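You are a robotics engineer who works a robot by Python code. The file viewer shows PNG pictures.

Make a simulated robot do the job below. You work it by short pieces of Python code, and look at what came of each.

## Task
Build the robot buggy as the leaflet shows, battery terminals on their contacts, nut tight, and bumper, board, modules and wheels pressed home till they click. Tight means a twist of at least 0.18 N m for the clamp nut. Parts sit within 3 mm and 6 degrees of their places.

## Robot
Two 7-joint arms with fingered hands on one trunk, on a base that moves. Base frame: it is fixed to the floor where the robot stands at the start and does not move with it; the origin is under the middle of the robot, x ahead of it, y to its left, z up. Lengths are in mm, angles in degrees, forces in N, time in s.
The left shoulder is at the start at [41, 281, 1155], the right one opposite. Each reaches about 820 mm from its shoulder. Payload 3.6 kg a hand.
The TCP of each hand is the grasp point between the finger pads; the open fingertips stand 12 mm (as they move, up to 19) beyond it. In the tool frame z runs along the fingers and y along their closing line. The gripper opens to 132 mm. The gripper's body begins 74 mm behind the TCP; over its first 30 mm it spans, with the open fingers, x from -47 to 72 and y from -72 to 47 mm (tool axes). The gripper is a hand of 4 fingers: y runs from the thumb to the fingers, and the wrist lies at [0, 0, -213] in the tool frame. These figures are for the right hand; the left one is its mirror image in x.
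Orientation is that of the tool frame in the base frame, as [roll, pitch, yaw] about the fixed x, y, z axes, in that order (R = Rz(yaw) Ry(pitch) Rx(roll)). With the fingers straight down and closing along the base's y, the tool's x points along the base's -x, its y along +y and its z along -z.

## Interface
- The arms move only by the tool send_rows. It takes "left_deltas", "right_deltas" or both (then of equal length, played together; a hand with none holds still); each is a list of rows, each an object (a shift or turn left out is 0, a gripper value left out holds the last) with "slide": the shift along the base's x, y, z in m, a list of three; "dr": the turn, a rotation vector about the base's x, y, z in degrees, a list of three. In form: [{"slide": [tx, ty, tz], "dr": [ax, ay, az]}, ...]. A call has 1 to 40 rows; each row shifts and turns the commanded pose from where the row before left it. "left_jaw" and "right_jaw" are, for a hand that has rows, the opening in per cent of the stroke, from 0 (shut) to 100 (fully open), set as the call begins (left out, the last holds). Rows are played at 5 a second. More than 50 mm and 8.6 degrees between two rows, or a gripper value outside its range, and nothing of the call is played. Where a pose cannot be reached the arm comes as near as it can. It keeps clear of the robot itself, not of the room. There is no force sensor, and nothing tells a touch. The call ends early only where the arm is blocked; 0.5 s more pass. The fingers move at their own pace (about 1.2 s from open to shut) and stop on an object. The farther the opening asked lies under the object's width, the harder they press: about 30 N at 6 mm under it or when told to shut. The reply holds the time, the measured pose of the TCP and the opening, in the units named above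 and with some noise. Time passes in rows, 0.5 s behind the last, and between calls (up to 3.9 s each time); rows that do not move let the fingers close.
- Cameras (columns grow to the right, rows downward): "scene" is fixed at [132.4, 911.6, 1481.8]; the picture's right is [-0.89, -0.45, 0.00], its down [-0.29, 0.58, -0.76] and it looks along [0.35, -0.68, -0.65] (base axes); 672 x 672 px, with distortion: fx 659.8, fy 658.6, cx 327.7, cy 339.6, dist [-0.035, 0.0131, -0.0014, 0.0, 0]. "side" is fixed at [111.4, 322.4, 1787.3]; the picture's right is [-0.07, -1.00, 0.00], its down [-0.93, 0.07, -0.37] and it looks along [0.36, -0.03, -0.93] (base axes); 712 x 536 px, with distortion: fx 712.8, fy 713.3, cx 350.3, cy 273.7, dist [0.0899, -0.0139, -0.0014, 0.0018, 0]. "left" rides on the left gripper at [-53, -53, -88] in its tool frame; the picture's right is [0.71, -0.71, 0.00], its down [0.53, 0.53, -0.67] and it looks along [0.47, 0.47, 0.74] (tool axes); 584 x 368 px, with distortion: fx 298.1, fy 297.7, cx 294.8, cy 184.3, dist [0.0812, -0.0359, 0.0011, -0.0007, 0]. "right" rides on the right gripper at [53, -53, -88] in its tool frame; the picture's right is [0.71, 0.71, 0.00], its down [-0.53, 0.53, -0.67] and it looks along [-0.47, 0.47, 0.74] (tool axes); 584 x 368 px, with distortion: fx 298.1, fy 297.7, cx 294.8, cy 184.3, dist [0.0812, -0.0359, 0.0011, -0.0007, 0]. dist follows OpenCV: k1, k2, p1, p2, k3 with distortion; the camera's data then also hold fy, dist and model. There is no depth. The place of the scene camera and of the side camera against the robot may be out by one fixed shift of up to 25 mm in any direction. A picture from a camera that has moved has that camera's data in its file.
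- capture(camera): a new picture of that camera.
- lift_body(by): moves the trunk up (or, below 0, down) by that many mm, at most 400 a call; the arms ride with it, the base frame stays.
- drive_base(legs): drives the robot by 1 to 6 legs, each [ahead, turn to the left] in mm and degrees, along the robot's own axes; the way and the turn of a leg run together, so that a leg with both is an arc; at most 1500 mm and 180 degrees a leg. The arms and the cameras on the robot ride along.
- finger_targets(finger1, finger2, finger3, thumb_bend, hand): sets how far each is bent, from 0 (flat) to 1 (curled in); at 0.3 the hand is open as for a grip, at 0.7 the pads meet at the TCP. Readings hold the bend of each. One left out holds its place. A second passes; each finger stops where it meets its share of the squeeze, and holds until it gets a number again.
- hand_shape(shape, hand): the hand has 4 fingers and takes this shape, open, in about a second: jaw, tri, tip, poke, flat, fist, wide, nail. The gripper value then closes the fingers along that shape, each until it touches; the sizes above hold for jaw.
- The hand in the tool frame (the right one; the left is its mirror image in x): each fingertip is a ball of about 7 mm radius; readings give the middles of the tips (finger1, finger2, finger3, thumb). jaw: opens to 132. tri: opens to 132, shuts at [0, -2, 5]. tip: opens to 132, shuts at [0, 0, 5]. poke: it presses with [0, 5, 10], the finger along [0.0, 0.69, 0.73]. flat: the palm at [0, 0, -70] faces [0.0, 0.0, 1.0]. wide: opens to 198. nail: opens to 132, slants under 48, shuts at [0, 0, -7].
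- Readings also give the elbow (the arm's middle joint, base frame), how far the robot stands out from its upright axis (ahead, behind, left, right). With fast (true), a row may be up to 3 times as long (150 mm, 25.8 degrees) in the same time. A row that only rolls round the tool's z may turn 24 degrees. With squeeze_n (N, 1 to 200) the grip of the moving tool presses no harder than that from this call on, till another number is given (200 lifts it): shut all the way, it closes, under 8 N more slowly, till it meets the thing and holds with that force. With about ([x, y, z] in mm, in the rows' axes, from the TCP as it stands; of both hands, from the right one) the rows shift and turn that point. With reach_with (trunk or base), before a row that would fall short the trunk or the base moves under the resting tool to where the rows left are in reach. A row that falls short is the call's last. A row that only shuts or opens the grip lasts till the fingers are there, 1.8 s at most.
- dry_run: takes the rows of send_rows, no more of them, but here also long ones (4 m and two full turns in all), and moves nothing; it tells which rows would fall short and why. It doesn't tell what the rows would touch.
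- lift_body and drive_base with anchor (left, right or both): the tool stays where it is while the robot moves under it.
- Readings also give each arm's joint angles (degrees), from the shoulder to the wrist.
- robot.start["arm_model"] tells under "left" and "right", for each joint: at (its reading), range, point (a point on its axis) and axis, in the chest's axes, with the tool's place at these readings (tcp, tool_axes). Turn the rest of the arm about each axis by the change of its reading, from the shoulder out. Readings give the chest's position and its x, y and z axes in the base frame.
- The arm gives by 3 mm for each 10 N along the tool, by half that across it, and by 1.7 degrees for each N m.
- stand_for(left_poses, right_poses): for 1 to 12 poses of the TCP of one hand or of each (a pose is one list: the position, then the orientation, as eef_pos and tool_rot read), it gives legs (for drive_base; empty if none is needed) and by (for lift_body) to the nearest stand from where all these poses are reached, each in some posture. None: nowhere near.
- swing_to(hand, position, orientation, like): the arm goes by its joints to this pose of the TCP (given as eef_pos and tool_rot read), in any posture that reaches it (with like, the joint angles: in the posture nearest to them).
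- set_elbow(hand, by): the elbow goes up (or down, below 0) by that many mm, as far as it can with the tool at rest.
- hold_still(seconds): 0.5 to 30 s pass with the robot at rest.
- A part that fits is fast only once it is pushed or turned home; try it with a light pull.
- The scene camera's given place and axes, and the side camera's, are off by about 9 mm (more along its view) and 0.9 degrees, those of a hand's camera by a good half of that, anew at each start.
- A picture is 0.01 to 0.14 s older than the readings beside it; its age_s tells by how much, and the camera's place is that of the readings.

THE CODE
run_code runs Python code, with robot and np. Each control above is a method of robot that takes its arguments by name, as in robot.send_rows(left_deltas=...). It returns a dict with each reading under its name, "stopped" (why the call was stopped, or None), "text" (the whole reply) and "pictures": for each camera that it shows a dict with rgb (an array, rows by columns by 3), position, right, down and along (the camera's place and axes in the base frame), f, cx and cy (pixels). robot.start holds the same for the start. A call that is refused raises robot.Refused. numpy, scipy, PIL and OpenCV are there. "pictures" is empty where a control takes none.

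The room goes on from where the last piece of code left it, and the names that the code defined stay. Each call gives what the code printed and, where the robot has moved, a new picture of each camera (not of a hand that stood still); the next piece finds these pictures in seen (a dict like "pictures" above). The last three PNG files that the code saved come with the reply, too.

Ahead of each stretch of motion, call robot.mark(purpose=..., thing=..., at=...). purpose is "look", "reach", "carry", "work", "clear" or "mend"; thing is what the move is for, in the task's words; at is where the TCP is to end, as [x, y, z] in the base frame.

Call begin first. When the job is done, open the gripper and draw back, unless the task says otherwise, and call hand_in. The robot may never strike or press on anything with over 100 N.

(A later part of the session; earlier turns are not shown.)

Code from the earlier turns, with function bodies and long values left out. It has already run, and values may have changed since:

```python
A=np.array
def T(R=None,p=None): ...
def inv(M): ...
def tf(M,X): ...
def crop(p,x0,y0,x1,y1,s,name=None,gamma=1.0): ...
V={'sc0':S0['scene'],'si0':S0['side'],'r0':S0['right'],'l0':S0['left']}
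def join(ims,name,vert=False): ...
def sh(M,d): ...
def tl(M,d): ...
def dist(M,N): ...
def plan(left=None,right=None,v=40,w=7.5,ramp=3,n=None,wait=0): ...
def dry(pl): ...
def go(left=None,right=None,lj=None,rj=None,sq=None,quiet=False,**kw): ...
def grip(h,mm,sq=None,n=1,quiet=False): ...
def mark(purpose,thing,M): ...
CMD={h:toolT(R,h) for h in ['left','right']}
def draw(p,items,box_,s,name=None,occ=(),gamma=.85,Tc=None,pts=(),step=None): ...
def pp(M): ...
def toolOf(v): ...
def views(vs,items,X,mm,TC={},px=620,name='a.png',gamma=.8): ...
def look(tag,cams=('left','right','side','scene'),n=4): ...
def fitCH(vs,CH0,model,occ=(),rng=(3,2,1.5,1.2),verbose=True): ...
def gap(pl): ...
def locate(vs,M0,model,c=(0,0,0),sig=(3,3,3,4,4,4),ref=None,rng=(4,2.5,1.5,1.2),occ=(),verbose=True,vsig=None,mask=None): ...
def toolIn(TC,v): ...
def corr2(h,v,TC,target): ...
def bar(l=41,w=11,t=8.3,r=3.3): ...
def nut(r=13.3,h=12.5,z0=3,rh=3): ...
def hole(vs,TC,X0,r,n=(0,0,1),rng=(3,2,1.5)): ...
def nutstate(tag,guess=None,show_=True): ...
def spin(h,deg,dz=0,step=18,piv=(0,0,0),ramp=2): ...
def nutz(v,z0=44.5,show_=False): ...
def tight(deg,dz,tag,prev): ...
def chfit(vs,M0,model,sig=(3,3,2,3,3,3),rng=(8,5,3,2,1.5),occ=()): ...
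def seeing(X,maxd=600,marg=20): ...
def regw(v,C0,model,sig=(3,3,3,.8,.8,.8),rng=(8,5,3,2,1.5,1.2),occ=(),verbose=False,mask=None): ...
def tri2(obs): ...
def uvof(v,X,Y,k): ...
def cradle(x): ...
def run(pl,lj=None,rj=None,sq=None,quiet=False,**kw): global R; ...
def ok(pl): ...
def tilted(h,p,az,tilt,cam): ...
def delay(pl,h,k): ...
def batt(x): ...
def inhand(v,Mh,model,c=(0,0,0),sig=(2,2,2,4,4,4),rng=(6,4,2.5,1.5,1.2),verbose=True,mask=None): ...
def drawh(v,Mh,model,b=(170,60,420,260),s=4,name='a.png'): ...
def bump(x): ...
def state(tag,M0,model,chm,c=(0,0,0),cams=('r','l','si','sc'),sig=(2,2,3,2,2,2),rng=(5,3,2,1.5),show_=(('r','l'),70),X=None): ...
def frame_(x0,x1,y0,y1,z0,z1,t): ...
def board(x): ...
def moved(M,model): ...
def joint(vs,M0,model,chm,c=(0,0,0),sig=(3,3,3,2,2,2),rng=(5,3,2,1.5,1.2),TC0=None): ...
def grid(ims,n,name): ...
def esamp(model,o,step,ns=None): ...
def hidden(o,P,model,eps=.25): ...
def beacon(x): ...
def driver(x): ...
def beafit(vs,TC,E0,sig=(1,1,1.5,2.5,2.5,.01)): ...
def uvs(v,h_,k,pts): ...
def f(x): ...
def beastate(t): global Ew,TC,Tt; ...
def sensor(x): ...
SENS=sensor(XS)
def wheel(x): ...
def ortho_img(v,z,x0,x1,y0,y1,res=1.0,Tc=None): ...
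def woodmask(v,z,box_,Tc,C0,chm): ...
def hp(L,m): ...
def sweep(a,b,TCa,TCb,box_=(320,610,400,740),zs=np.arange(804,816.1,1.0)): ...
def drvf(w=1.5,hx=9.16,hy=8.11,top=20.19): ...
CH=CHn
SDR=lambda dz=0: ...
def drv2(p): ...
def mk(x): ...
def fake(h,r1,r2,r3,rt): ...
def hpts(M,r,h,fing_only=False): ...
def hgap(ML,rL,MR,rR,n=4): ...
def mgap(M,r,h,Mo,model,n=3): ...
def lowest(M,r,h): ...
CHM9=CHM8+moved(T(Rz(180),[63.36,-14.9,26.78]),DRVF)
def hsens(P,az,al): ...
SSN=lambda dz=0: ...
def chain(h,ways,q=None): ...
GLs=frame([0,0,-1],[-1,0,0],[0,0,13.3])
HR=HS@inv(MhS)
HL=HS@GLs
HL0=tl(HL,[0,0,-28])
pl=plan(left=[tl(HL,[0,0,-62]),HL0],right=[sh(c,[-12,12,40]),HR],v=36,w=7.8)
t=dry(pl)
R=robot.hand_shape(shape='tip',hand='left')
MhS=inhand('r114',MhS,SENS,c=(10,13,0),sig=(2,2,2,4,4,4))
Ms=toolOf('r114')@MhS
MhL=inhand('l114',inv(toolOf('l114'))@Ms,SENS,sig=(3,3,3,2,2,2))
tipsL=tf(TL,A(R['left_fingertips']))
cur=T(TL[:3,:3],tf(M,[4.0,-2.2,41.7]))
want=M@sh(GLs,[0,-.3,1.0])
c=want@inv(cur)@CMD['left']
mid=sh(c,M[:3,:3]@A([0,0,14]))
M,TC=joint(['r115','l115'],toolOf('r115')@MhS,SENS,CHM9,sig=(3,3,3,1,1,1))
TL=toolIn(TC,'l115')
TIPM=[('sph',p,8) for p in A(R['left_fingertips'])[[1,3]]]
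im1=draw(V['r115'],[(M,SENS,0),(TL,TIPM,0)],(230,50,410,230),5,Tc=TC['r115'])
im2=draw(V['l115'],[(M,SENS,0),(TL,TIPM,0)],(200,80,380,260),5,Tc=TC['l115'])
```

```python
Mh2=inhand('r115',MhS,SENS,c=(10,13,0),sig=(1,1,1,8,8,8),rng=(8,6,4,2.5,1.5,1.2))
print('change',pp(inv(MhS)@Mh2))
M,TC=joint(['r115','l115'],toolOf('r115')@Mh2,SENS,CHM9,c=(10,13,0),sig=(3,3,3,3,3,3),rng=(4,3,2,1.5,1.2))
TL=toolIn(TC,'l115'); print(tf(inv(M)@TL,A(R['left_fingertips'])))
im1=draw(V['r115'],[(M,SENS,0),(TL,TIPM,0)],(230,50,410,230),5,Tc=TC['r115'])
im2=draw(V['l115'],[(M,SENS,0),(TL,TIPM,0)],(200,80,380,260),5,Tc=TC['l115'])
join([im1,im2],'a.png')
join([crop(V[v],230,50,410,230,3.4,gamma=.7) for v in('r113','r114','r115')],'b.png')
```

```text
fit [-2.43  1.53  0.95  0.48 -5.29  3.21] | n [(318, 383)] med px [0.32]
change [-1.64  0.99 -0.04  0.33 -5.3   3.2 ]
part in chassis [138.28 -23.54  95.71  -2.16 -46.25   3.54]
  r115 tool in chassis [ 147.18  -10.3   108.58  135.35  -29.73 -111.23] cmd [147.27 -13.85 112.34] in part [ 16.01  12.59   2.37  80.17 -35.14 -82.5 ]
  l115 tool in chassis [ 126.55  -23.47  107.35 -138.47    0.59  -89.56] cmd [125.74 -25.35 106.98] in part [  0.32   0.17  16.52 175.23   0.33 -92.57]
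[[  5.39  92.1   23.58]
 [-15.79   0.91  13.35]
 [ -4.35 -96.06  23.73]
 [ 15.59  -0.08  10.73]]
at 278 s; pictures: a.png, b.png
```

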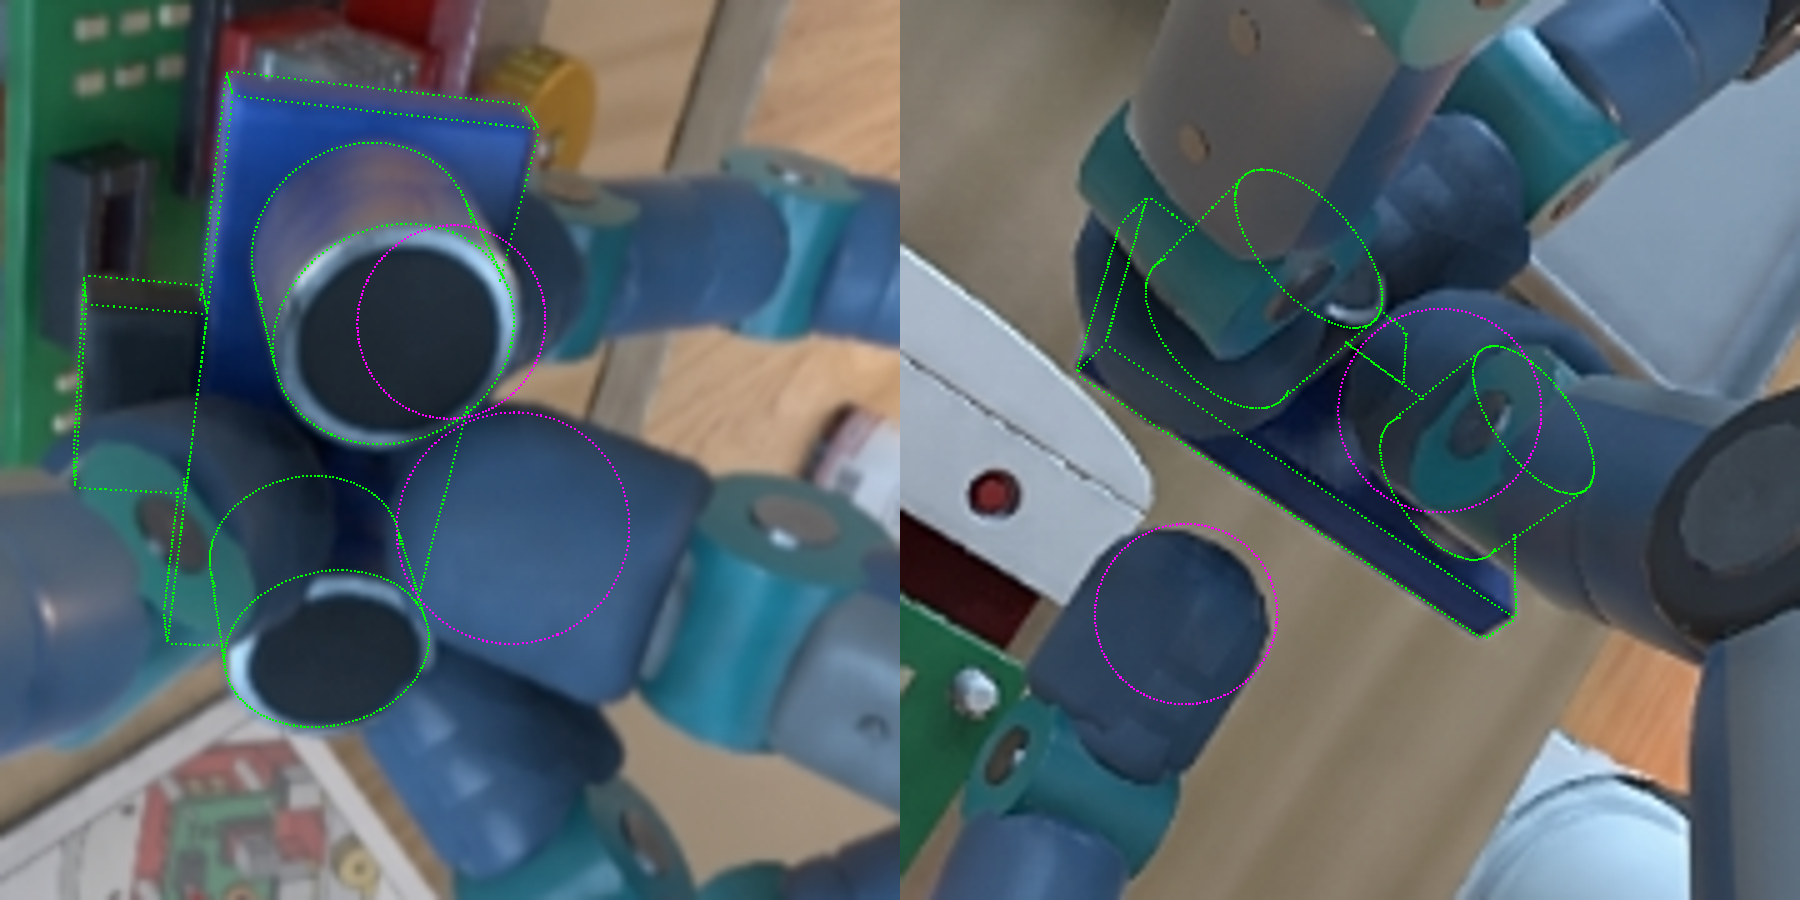

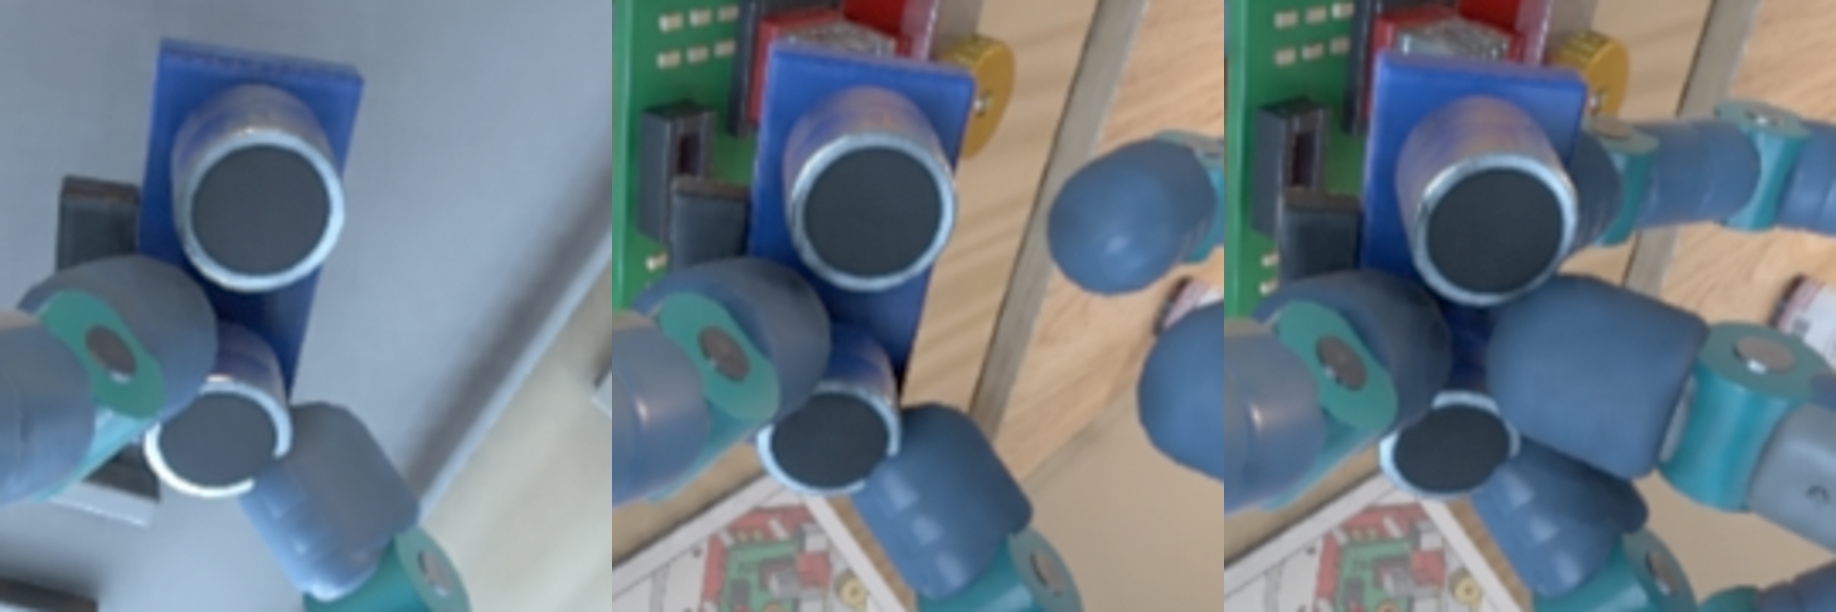

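```python
c=corr2('left','l115',TC,M@sh(GLs,[0,0,-.3])); print(dist(c,CMD['left']))
go(left=c,n=2,quiet=True)
grip('left',0,sq=20,n=2)
look(116,('left','right'))
Mh3=inhand('r116',Mh2,SENS,c=(10,13,0),sig=(2,2,2,8,8,8),rng=(8,6,4,2.5,1.5,1.2))
M,TC=joint(['r116','l116'],toolOf('r116')@Mh3,SENS,CHM9,c=(10,13,0),sig=(3,3,3,3,3,3),rng=(4,3,2,1.5,1.2))
TL=toolIn(TC,'l116'); print(tf(inv(M)@TL,A(R['left_fingertips'])))
TIPM=[('sph',p,8) for p in A(R['left_fingertips'])[[1,3]]]
im1=draw(V['r116'],[(M,SENS,0),(TL,TIPM,0)],(230,50,410,230),5,Tc=TC['r116'])
im2=draw(V['l116'],[(M,SENS,0),(TL,TIPM,0)],(200,80,380,260),5,Tc=TC['l116'])
join([im1,im2],'a.png')
```

```text
(np.float64(3.590782085569582), np.float64(5.419027923182162))
left pos [461.8 456.2 930.8] err [-0.49  0.84  0.98] [-0.27  0.04  0.03] open 0.8 tip q [  98.   43. -106.  103.  -46.   15.  -43.]
   tips [[-86.3, -0.6, -1.5], [0.0, 5.7, 3.9], [85.8, -0.7, -0.9], [-0.2, -6.2, 5.7]] bend [0.16, 0.71, 0.16, 0.7]
t 280.4 stopped None chest z 1147.7
fit [ 0.1  -0.19 -0.33  0.24  3.1  -0.83] | n [(302, 404)] med px [0.42]
part in chassis [137.52 -23.66  95.48  -0.87 -45.95   1.48]
  r116 tool in chassis [ 146.48  -10.29  108.33  135.34  -29.74 -111.23] cmd [147.27 -13.85 112.34] in part [ 15.7   13.1    2.45  80.6  -35.   -81.33]
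  l116 tool in chassis [ 128.58  -24.11  104.09 -133.63   -1.36  -88.5 ] cmd [128.15 -25.55 104.33] in part [  -0.03   -0.41   12.42 -179.57   -0.06  -89.01]
[[ -0.93  85.89  13.84]
 [ -5.7   -0.51   8.48]
 [  2.14 -86.18  13.41]
 [  6.21  -0.11   6.77]]
at 280 s; pictures: scene, left, side, a.png
```

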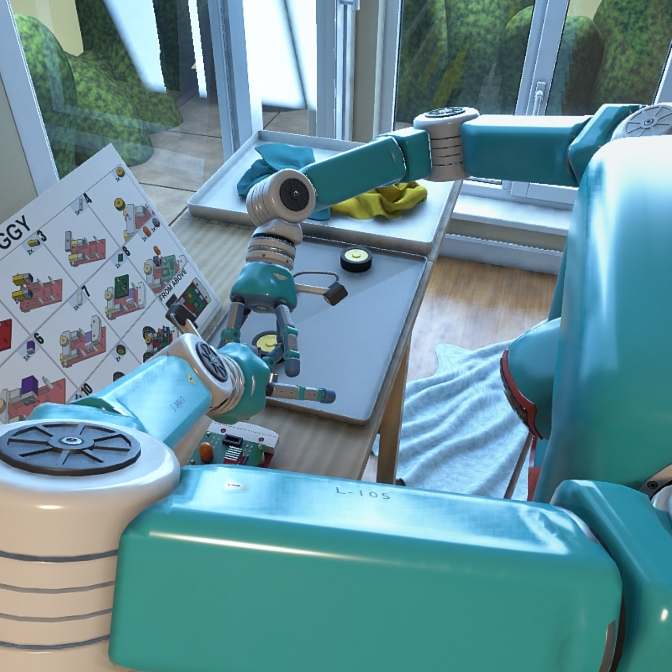

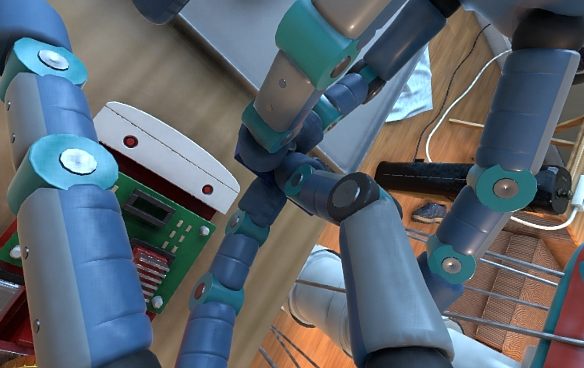

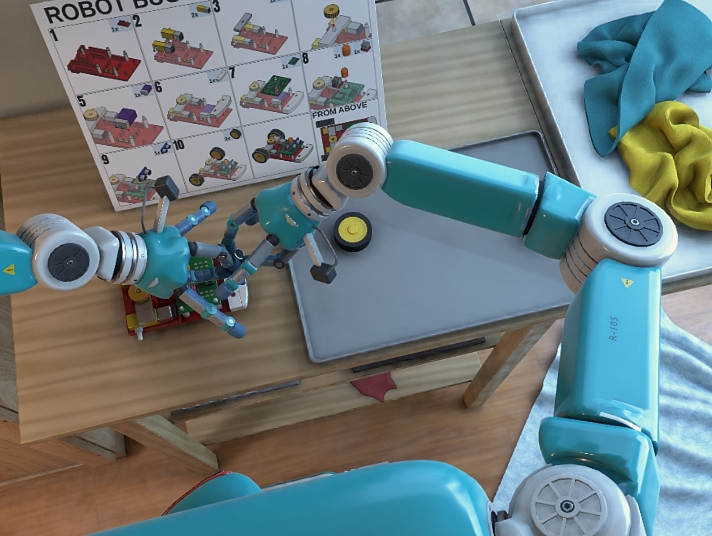

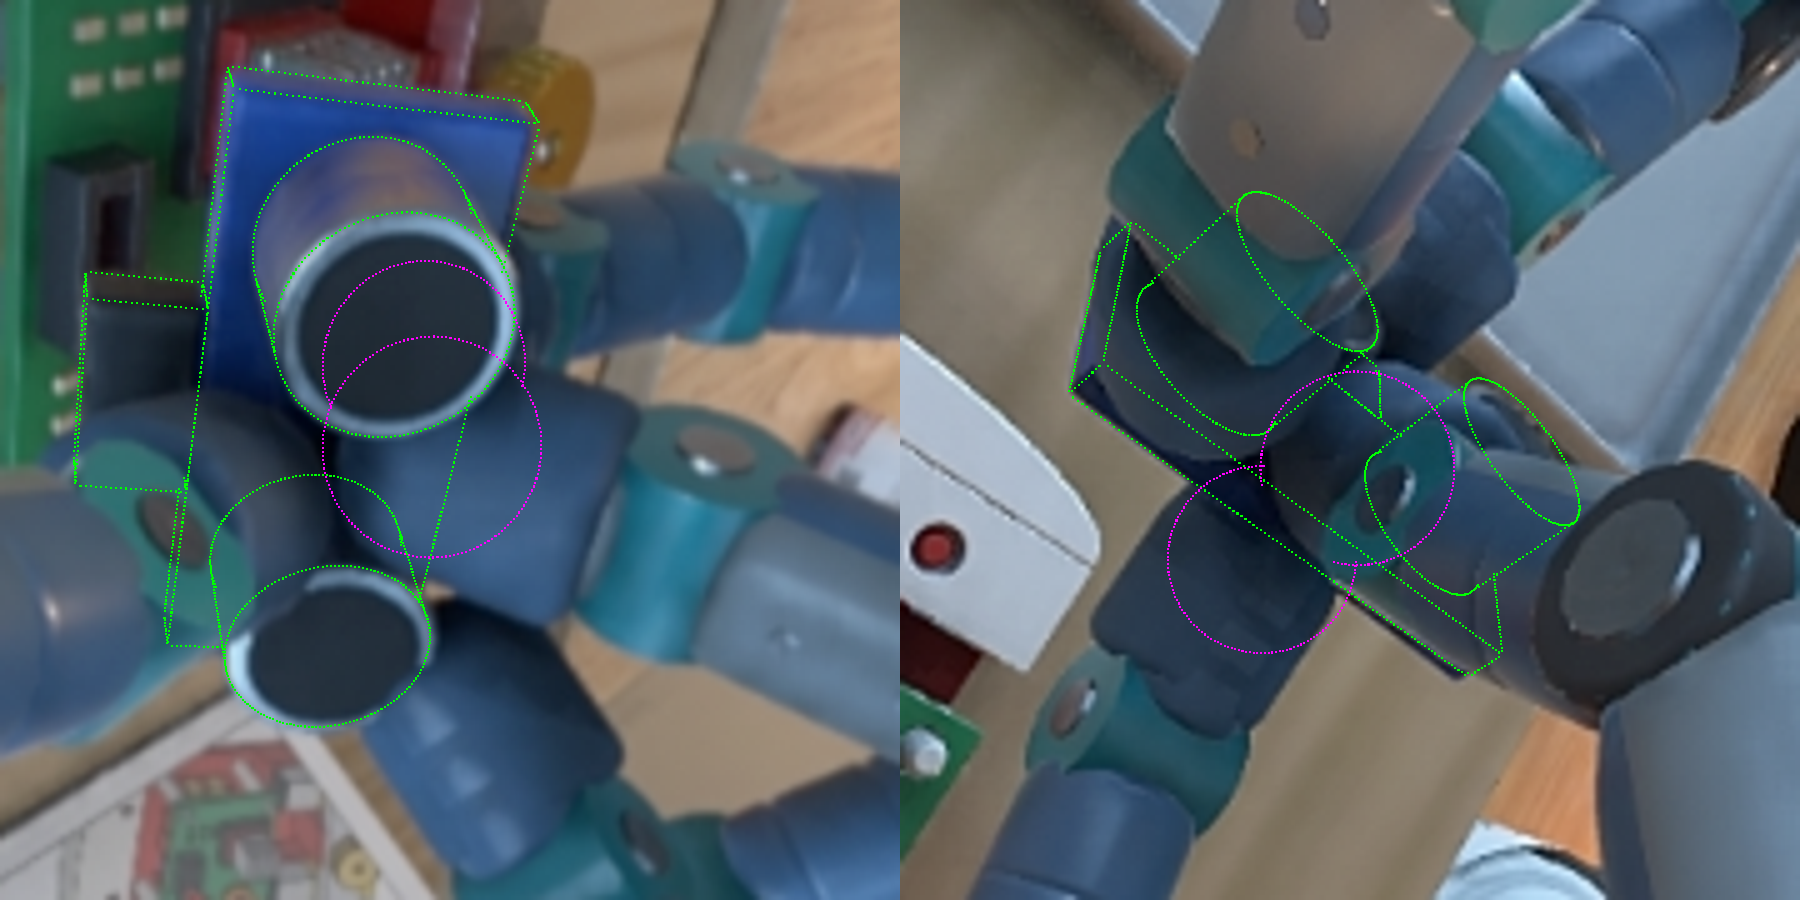

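```python
MhL=inv(TL)@M
CHn=fitCH(['l114','l115','r114','r115','si111'],CH,CHM9); print(pp(CHn)); CH=CHn
tgt=sh(SSN(15)@inv(MhL),[0,0,-1])
cr=CMD['right']; cl=CMD['left']
rback=sh(tl(cr,[0,0,-42]),[0,-8,-8])
pr=plan(right=[tl(cr,[0,0,-20]),rback],v=14)['right']; pll=plan(left=[sh(SSN(38)@inv(MhL),[0,0,0]),tgt],v=20,w=6)['left']
S_r=[cr]*3+pr; S_l=[cl]*6+pll
N=max(len(S_r),len(S_l)); pl={'right':S_r+[S_r[-1]]*(N-len(S_r)),'left':S_l+[S_l[-1]]*(N-len(S_l))}
print(N); ok(pl)
fl=fake('left',75,6,75,6); fr=fake('right',85,19,85,19)
for i in range(2,N): print(i,hgap(pl['left'][i],fl,pl['right'][i],fr,2),mgap(pl['left'][i],fl,'left',CH,CHM9,1),mgap(pl['right'][i],fr,'right',pl['left'][i]@MhL,SENS,1), pp(inv(CH)@pl['left'][i]@MhL)[:3].round(0))
```

```text
fit [ 0.44 -0.76 -0.33] | n [(906, 1110), (768, 928), (1149, 1560), (1013, 1435), (1218, 1280)] med px [0.45, 0.54, 0.41, 0.36, 0.35]
[463.88 585.44 825.49   0.     0.   -80.05]
19
DRY: ['every row is in reach']
2 [('Lth-Rth', 2.9), ('Lth-Rf2', 4.9)] [(36.7, 'f22', [82.0, -25.0, 93.0])] [(0.7, 'th0', [13.0, -0.0, -11.0])] [137. -24.  96.]
3 [('Lth-Rth', 2.9), ('Lth-Rf2', 4.9)] [(36.7, 'f22', [82.0, -25.0, 93.0])] [(0.7, 'th0', [13.0, -0.0, -11.0])] [137. -24.  96.]
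4 [('Lth-Rth', 4.5), ('Lth-Rf2', 5.0)] [(36.7, 'f22', [82.0, -25.0, 93.0])] [(1.2, 'th0', [16.0, -0.0, -11.0])] [137. -24.  96.]
5 [('Lth-Rf2', 6.9), ('Lth-Rth', 9.7)] [(36.7, 'f22', [82.0, -25.0, 93.0])] [(5.3, 'th0', [23.0, 0.0, -12.0])] [137. -24.  96.]
6 [('Lth-Rf2', 12.6), ('Lth-Rth', 20.1)] [(36.7, 'f22', [82.0, -25.0, 93.0])] [(15.6, 'th0', [35.0, 1.0, -15.0])] [137. -24.  96.]
7 [('Lth-Rf2', 18.7), ('Lth-Rth', 32.8)] [(37.2, 'f22', [81.0, -25.0, 94.0])] [(27.0, 'f20', [49.0, 22.0, 10.0])] [136. -23.  95.]
8 [('Lth-Rf2', 22.6), ('Lth-Rth', 41.6)] [(38.8, 'f22', [78.0, -23.0, 96.0])] [(35.4, 'f20', [58.0, 21.0, 7.0])] [133. -21.  94.]
9 [('Lth-Rf2', 23.2), ('Lth-Rth', 46.7)] [(41.7, 'f22', [74.0, -20.0, 100.0])] [(42.1, 'f20', [64.0, 18.0, 10.0])] [128. -19.  93.]
10 [('Lth-Rf2', 21.4), ('Lth-Rth', 45.6)] [(45.4, 'f22', [70.0, -17.0, 103.0])] [(46.5, 'f20', [68.0, 15.0, 15.0])] [123. -16.  91.]
11 [('Lth-Rf2', 20.2), ('Lca-Rf2', 43.2)] [(47.6, 'f21', [93.0, -14.0, 100.0])] [(51.1, 'f20', [72.0, 12.0, 21.0])] [118. -13.  89.]
12 [('Lth-Rf2', 19.6), ('Lca-Rf2', 38.5)] [(47.0, 'f20', [98.0, -11.0, 96.0])] [(55.9, 'f20', [75.0, 10.0, 28.0])] [112. -10.  88.]
13 [('Lth-Rf2', 20.0), ('Lca-Rf2', 34.0)] [(44.3, 'f20', [99.0, -8.0, 92.0])] [(60.9, 'f20', [77.0, 7.0, 35.0])] [107.  -7.  86.]
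14 [('Lth-Rf2', 21.3), ('Lca-Rf2', 29.9)] [(41.6, 'f20', [94.0, -5.0, 91.0])] [(66.1, 'f20', [79.0, 4.0, 43.0])] [101.  -4.  85.]
15 [('Lth-Rf2', 23.2), ('Lca-Rf2', 26.5)] [(39.4, 'f20', [90.0, -2.0, 91.0])] [(71.6, 'f20', [80.0, 1.0, 52.0])] [96. -1. 84.]
16 [('Lca-Rf2', 24.9), ('Lth-Rf2', 24.9)] [(30.6, 'f20', [88.0, -1.0, 82.0])] [(79.4, 'f20', [80.0, 0.0, 64.0])] [94. -0. 75.]
17 [('Lca-Rf2', 25.1), ('Lth-Rf2', 26.4)] [(21.1, 'f20', [88.0, -1.0, 71.0])] [(86.8, 'f20', [80.0, 0.0, 75.0])] [94. -0. 64.]
18 [('Lca-Rf2', 25.7), ('Lth-Rf2', 27.0)] [(17.6, 'f20', [88.0, -1.0, 67.0])] [(90.0, 'f20', [80.0, 0.0, 80.0])] [94. -0. 59.]
at 280 s; pictures: scene, side
```

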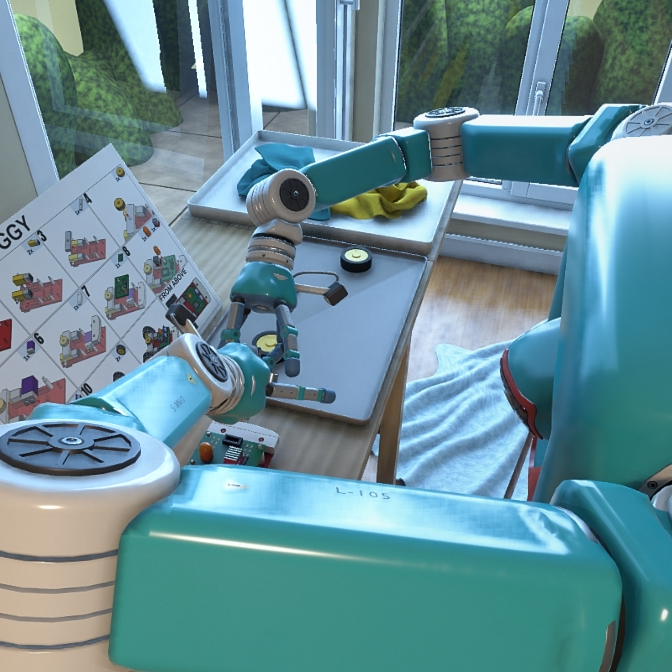

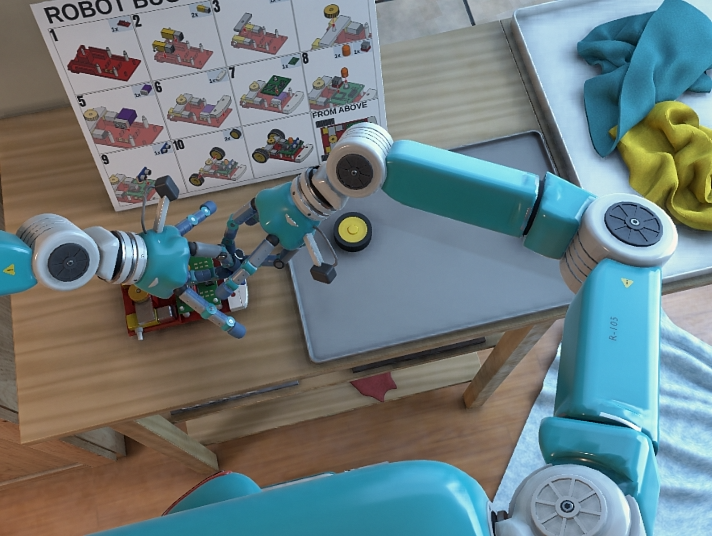

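```python
mark('carry','sensor module',tgt)
run(pl,rj=30)
look(117)
M,TC=joint(['r117','l117'],toolOf('l117')@MhL,SENS,CHM9,c=(0,0,8),sig=(3,3,3,5,5,5),rng=(6,4,3,2,1.5,1.2))
print('rel',pp(inv(SSN())@M),'header end',tf(inv(SSN())@M,[0,0,-18.56])+[0,0,18.56])
views(['r117','l117'],[(M,SENS),(CH,CHM9)],tf(M,[0,0,-12]),42,TC,px=900)
```

```text
right pos [487.6 399.9 954.9] err [ 1.68  0.91 -1.13] [-0.31 -0.27  0.02] open 31.0 tip q [ 61.  51. -57.  98. 114. -57. -13.]
   tips [[94.8, 0.0, -9.4], [-0.1, 21.9, 5.4], [-91.9, 0.0, -6.7], [0.2, -20.9, 3.9]] bend [0.05, 0.61, 0.09, 0.61]
left pos [479.2 494.7 898.8] err [-0.45  1.44  1.55] [-0.12 -0.29 -0.24] open 0.8 tip q [ 120.   16. -126.   83.  -43.   47.  -28.]
   tips [[-85.1, 0.3, -0.6], [0.0, 5.7, 3.9], [75.1, 0.4, 3.4], [-0.2, -6.2, 5.7]] bend [0.17, 0.71, 0.28, 0.7]
t 285.3 stopped None chest z 1148.1
part in chassis [93.06  0.19 59.13  0.29  1.59 -1.02]
  r117 tool in chassis [ 188.27   -8.85  126.27  135.28  -29.8  -111.07] cmd [187.45 -10.52 130.54] in part [  93.45   -7.     69.8   137.11  -29.51 -110.96]
  l117 tool in chassis [ 94.19  -0.23  71.95 179.51   0.18 -89.14] cmd [93.51 -0.41 71.76] in part [   0.78   -0.34   12.85 -178.91   -0.16  -88.11]
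rel [-0.48  0.19 13.79  0.29  1.59 -1.02] header end [-0.99  0.3  13.79]
at 285 s; pictures: scene, right, left, side, a.png
```

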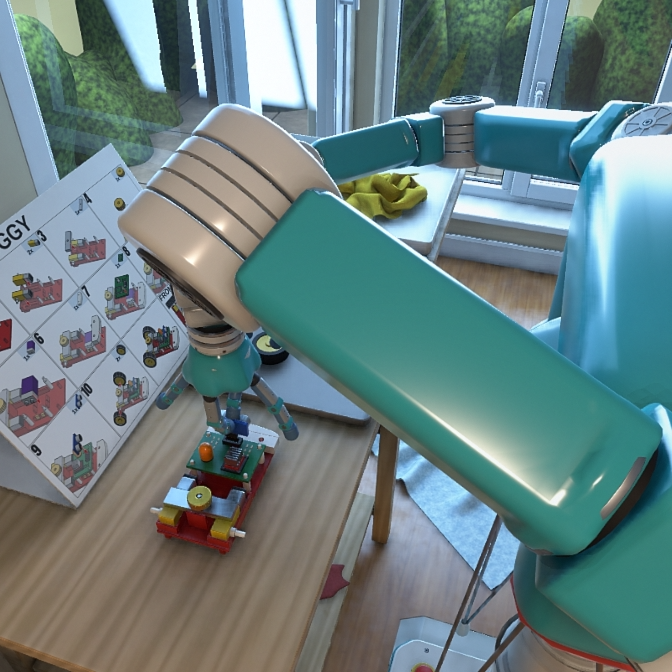

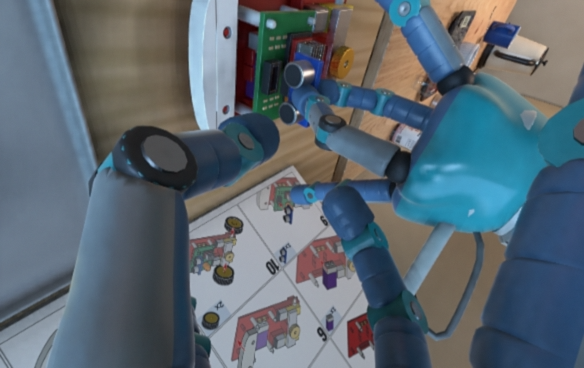

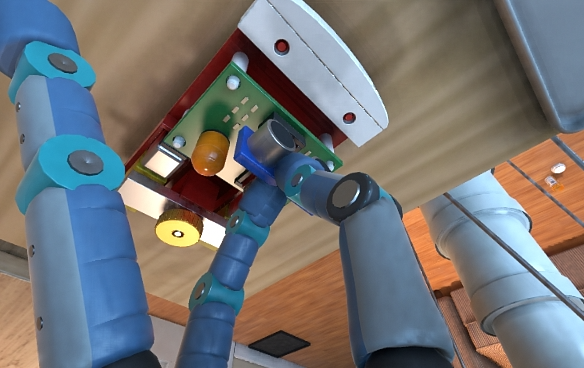

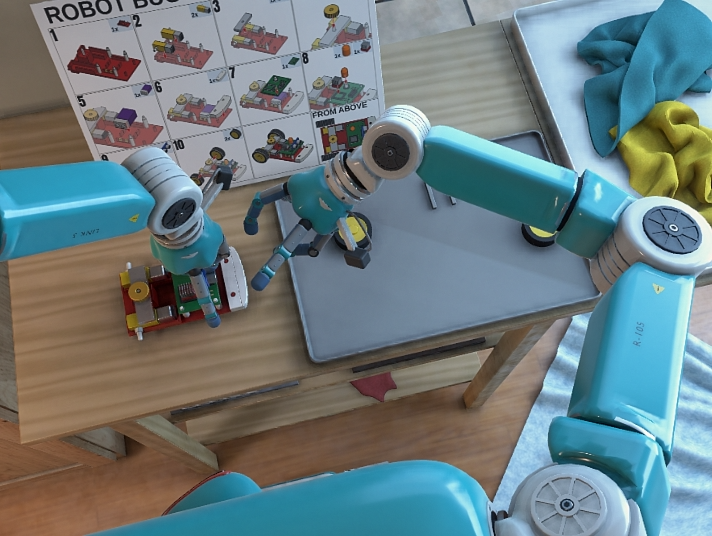

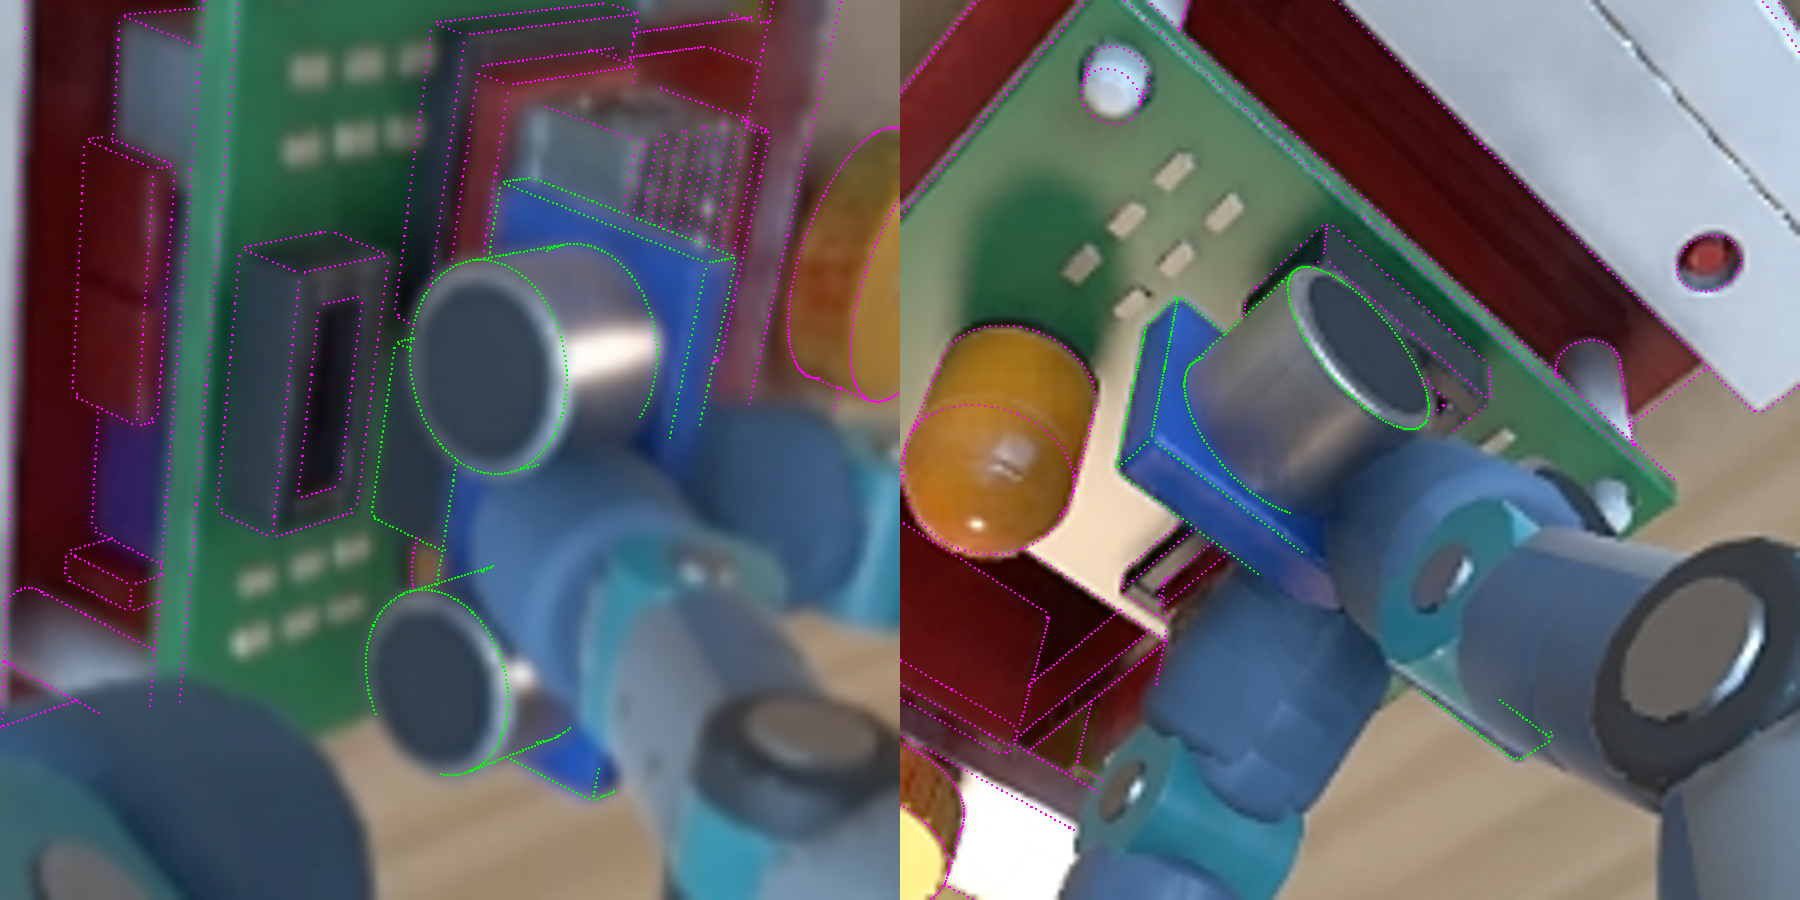

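```python
MhL=inv(toolIn(TC,'l117'))@M
c=corr2('left','l117',TC,SSN(7.6)@inv(MhL))
go(left=c,v=4,quiet=True)
def sens_state(t,dz):
    global M,TC
    look(t,('left','right'))
    M,TC=joint(['r%d'%t,'l%d'%t],SSN(dz),SENS,CHM9,c=(0,0,8),sig=(2,2,3,3,3,3),rng=(4,3,2,1.5,1.2))
    print('rel',pp(inv(SSN())@M),'header end',tf(inv(SSN())@M,[0,0,-18.56])+[0,0,18.56])
    views(['r%d'%t,'l%d'%t],[(M,SENS),(CH,CHM9)],tf(M,[0,0,-12]),36,TC,px=900)
sens_state(118,7.6)
```

```text
part in chassis [93.44 -0.64 52.31 -2.    3.83  1.55]
  r118 tool in chassis [ 188.43   -8.82  125.83  135.14  -29.77 -110.96] cmd [187.45 -10.52 130.54] in part [  89.6   -13.52   79.26  138.23  -26.42 -114.04]
  l118 tool in chassis [  93.78   -0.99   65.74 -178.87   -0.27  -87.7 ] cmd [93.65 -0.53 65.58] in part [  -0.57   -0.83   13.39 -175.01    1.67  -89.27]
rel [-0.1  -0.64  6.97 -2.    3.83  1.55] header end [-1.32 -1.32  7.03]
at 286 s; pictures: scene, left, side, a.png
```

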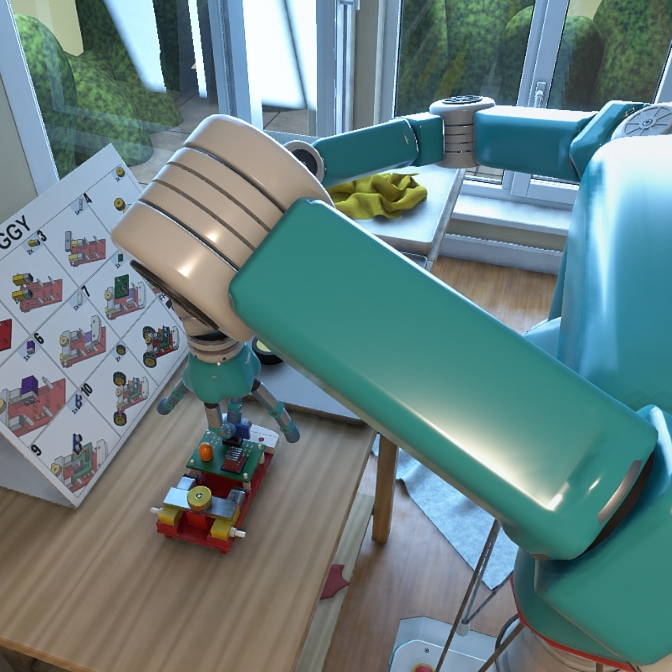

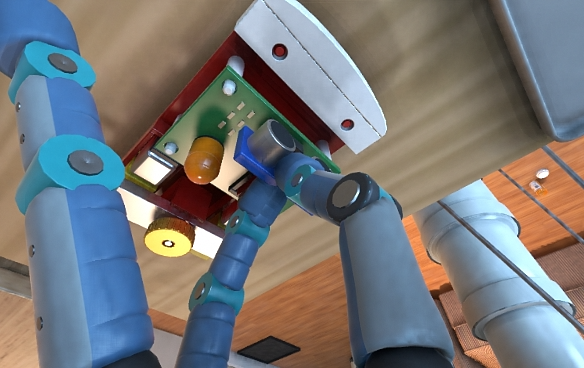

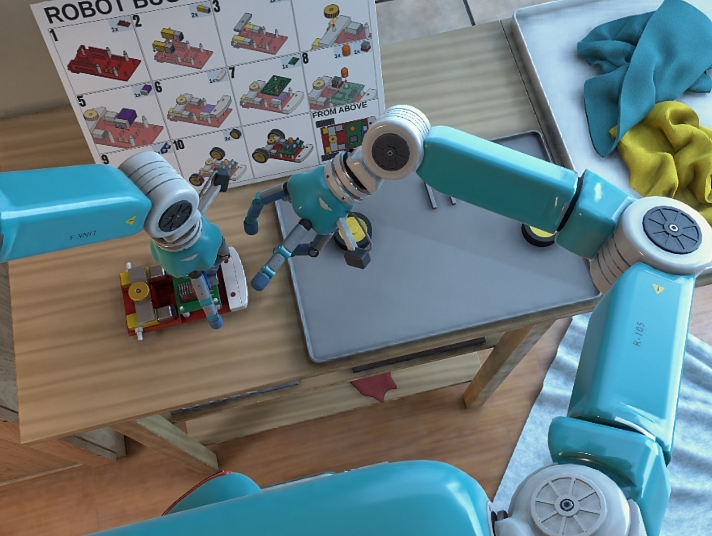

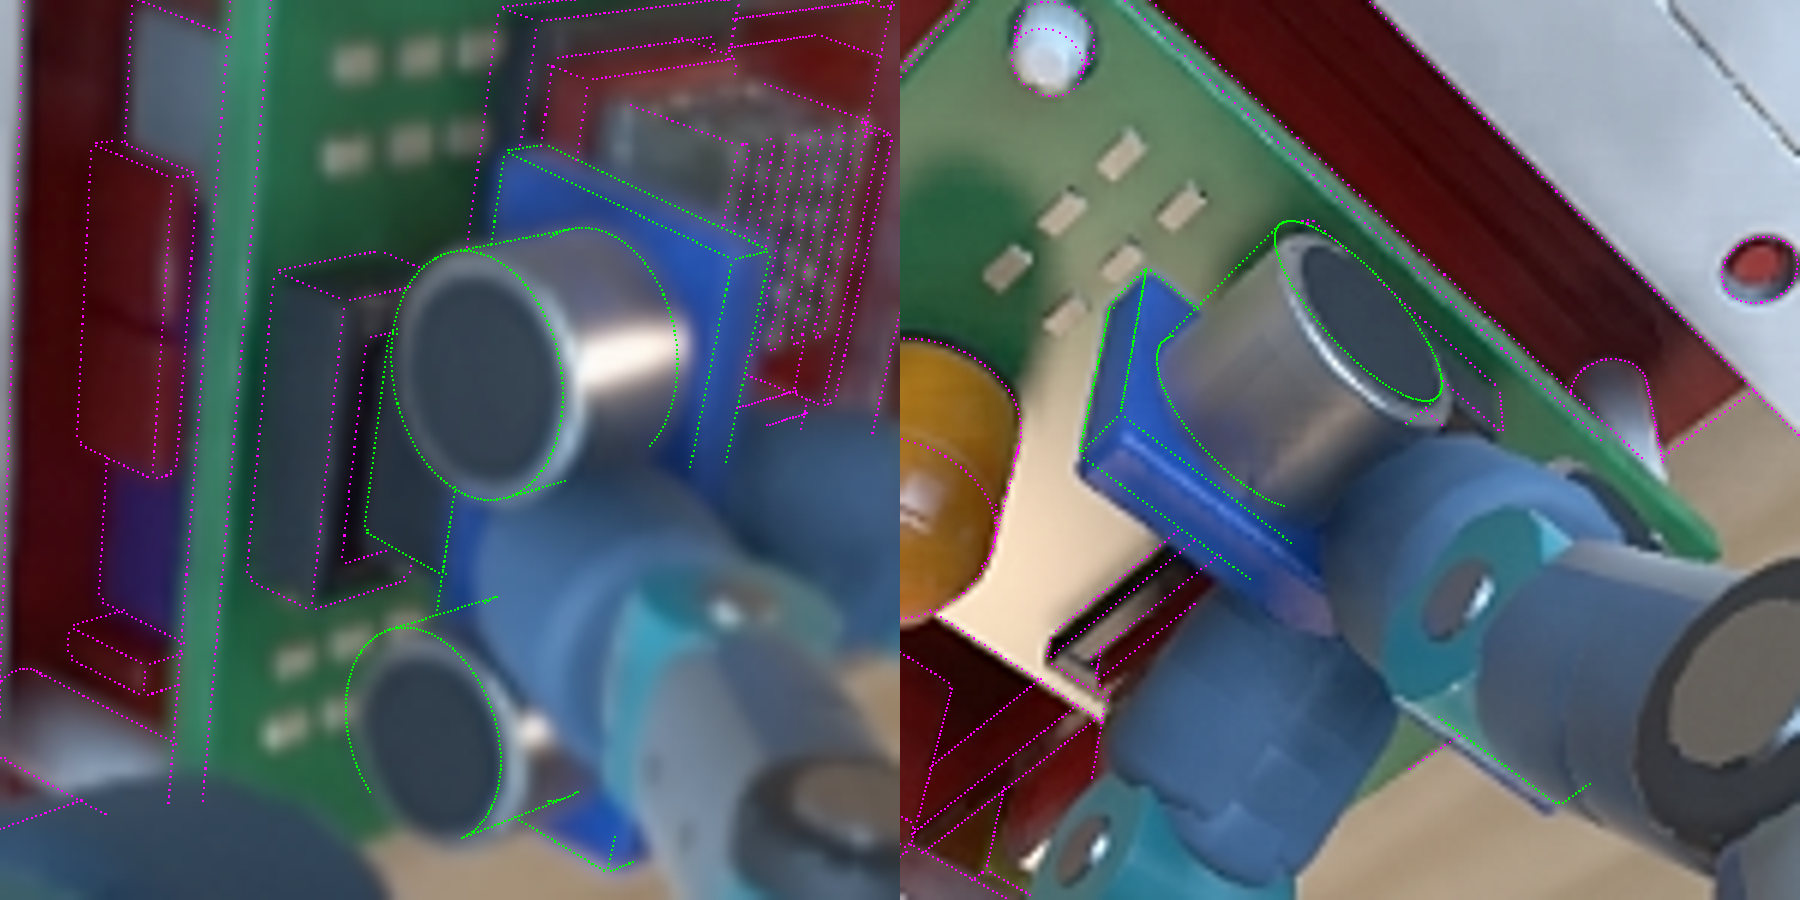

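```python
def sens_fit(t,TC0):
    global M,TC
    M,TC=joint(['r%d'%t,'l%d'%t],toolIn(TC0,'l%d'%t)@MhL,SENS,CHM9,c=(0,0,8),sig=(2,2,3,3,3,3),rng=(3,2,1.5,1.2),TC0=TC0)
    print('rel',pp(inv(SSN())@M),'header end',tf(inv(SSN())@M,[0,0,-18.56])+[0,0,18.56])
    views(['r%d'%t,'l%d'%t],[(M,SENS),(CH,CHM9)],tf(M,[0,0,-12]),36,TC,px=900)
sens_fit(118,TC)
```

```text
part in chassis [93.35 -0.54 52.55 -0.06 -0.03  0.46]
  r118 tool in chassis [ 188.41   -8.57  125.25  134.96  -29.88 -110.83] cmd [187.45 -10.52 130.54] in part [  95.03   -8.87   72.64  134.91  -29.83 -111.27]
  l118 tool in chassis [  94.03   -0.92   65.28 -179.18   -0.35  -87.69] cmd [93.65 -0.53 65.58] in part [   0.68   -0.4    12.73 -179.21   -0.29  -88.15]
rel [-0.19 -0.54  7.21 -0.06 -0.03  0.46] header end [-0.18 -0.56  7.21]
at 286 s; pictures: a.png
```

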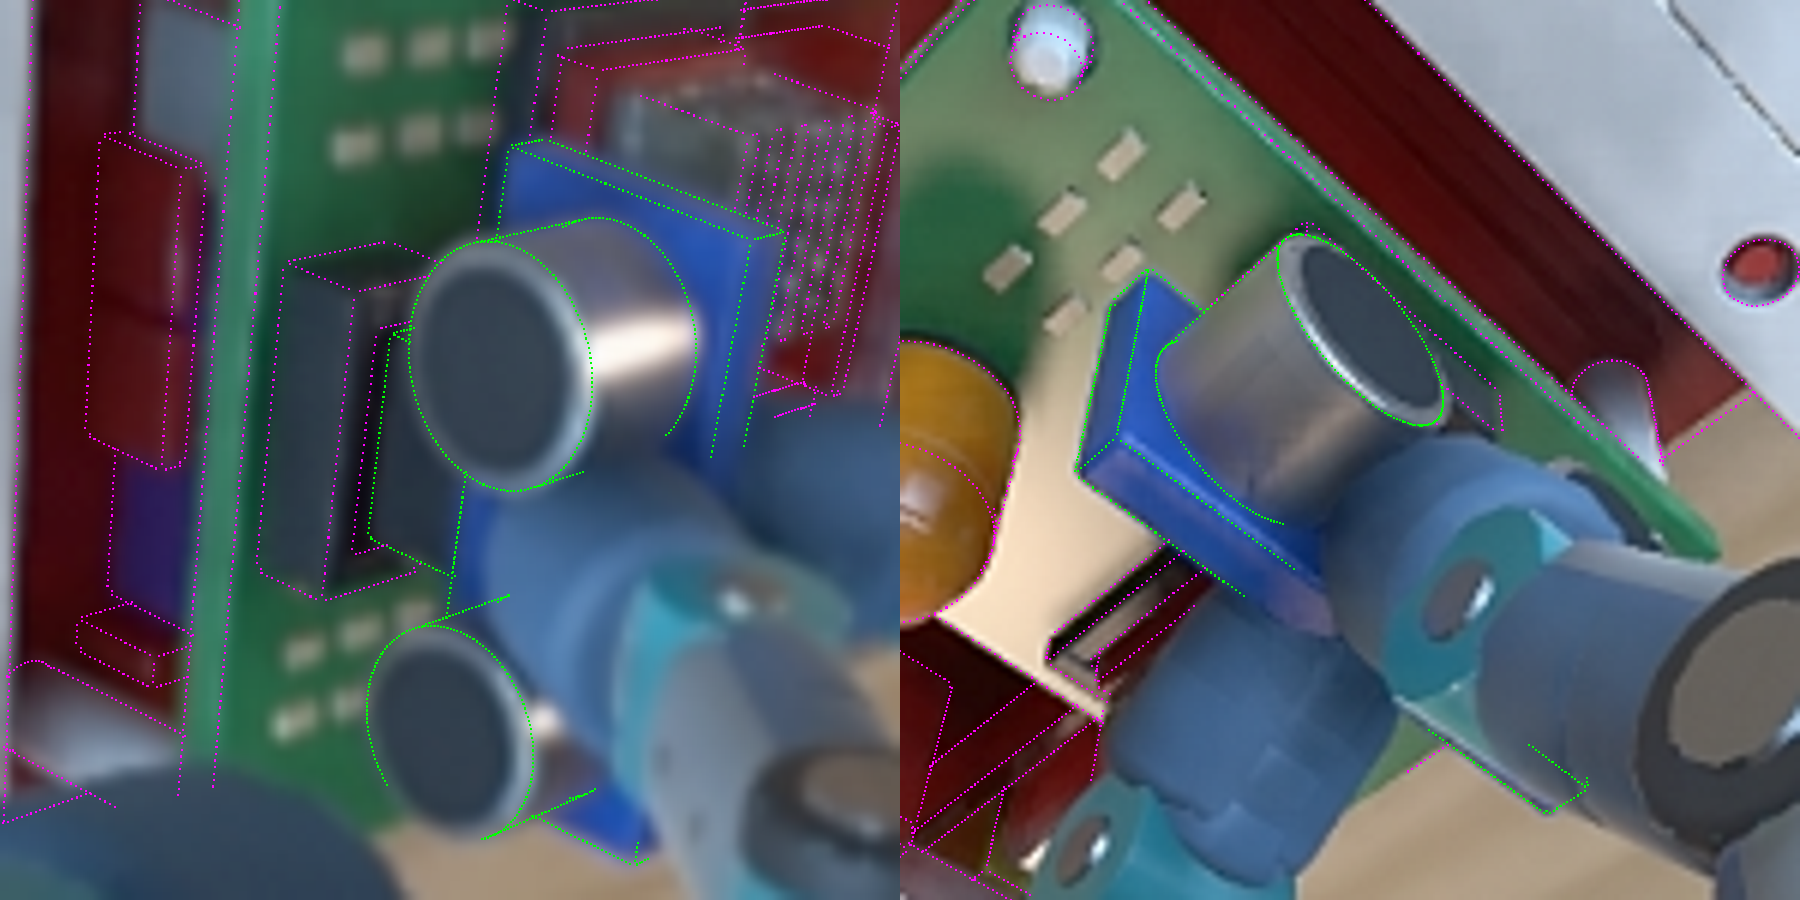

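```python
c=CMD['left']; d=CH[:3,:3]@A([.2,.55,0])
go(left=[sh(c,d+[0,0,-1]),sh(c,d+[0,0,-7.2])],v=2.4,ramp=1)
def sens_state(t):
    look(t,('left','right'))
    Mg=toolOf('l%d'%t)@MhL
    TC0={v:regw(v,CH,CHM9,occ=[(Mg,SENS)]) for v in('r%d'%t,'l%d'%t)}
    sens_fit(t,TC0)
sens_state(119)
```

```text
left pos [479.9 492.8 886.8] err [-0.23 -0.21  2.93] [0.18 0.14 0.24] open 0.9 tip q [ 118.   16. -126.   82.  -43.   45.  -27.]
   tips [[-85.1, 0.3, -0.6], [0.0, 5.7, 3.9], [75.1, 0.4, 3.4], [-0.2, -6.2, 5.7]] bend [0.17, 0.71, 0.28, 0.7]
t 287.1 stopped None chest z 1148.1
part in chassis [93.8  -0.25 45.96 -0.51  0.62  0.72]
  r119 tool in chassis [ 188.31   -8.99  125.35  134.94  -29.73 -110.93] cmd [187.45 -10.52 130.54] in part [  93.53  -10.65   80.32  135.39  -29.03 -111.88]
  l119 tool in chassis [  94.79   -0.43   58.81 -179.31   -0.32  -87.64] cmd [93.85  0.02 58.38] in part [   0.85   -0.3    12.86 -178.67    0.17  -88.37]
rel [ 0.26 -0.25  0.62 -0.51  0.62  0.72] header end [ 0.06 -0.42  0.62]
at 287 s; pictures: scene, left, side, a.png
```

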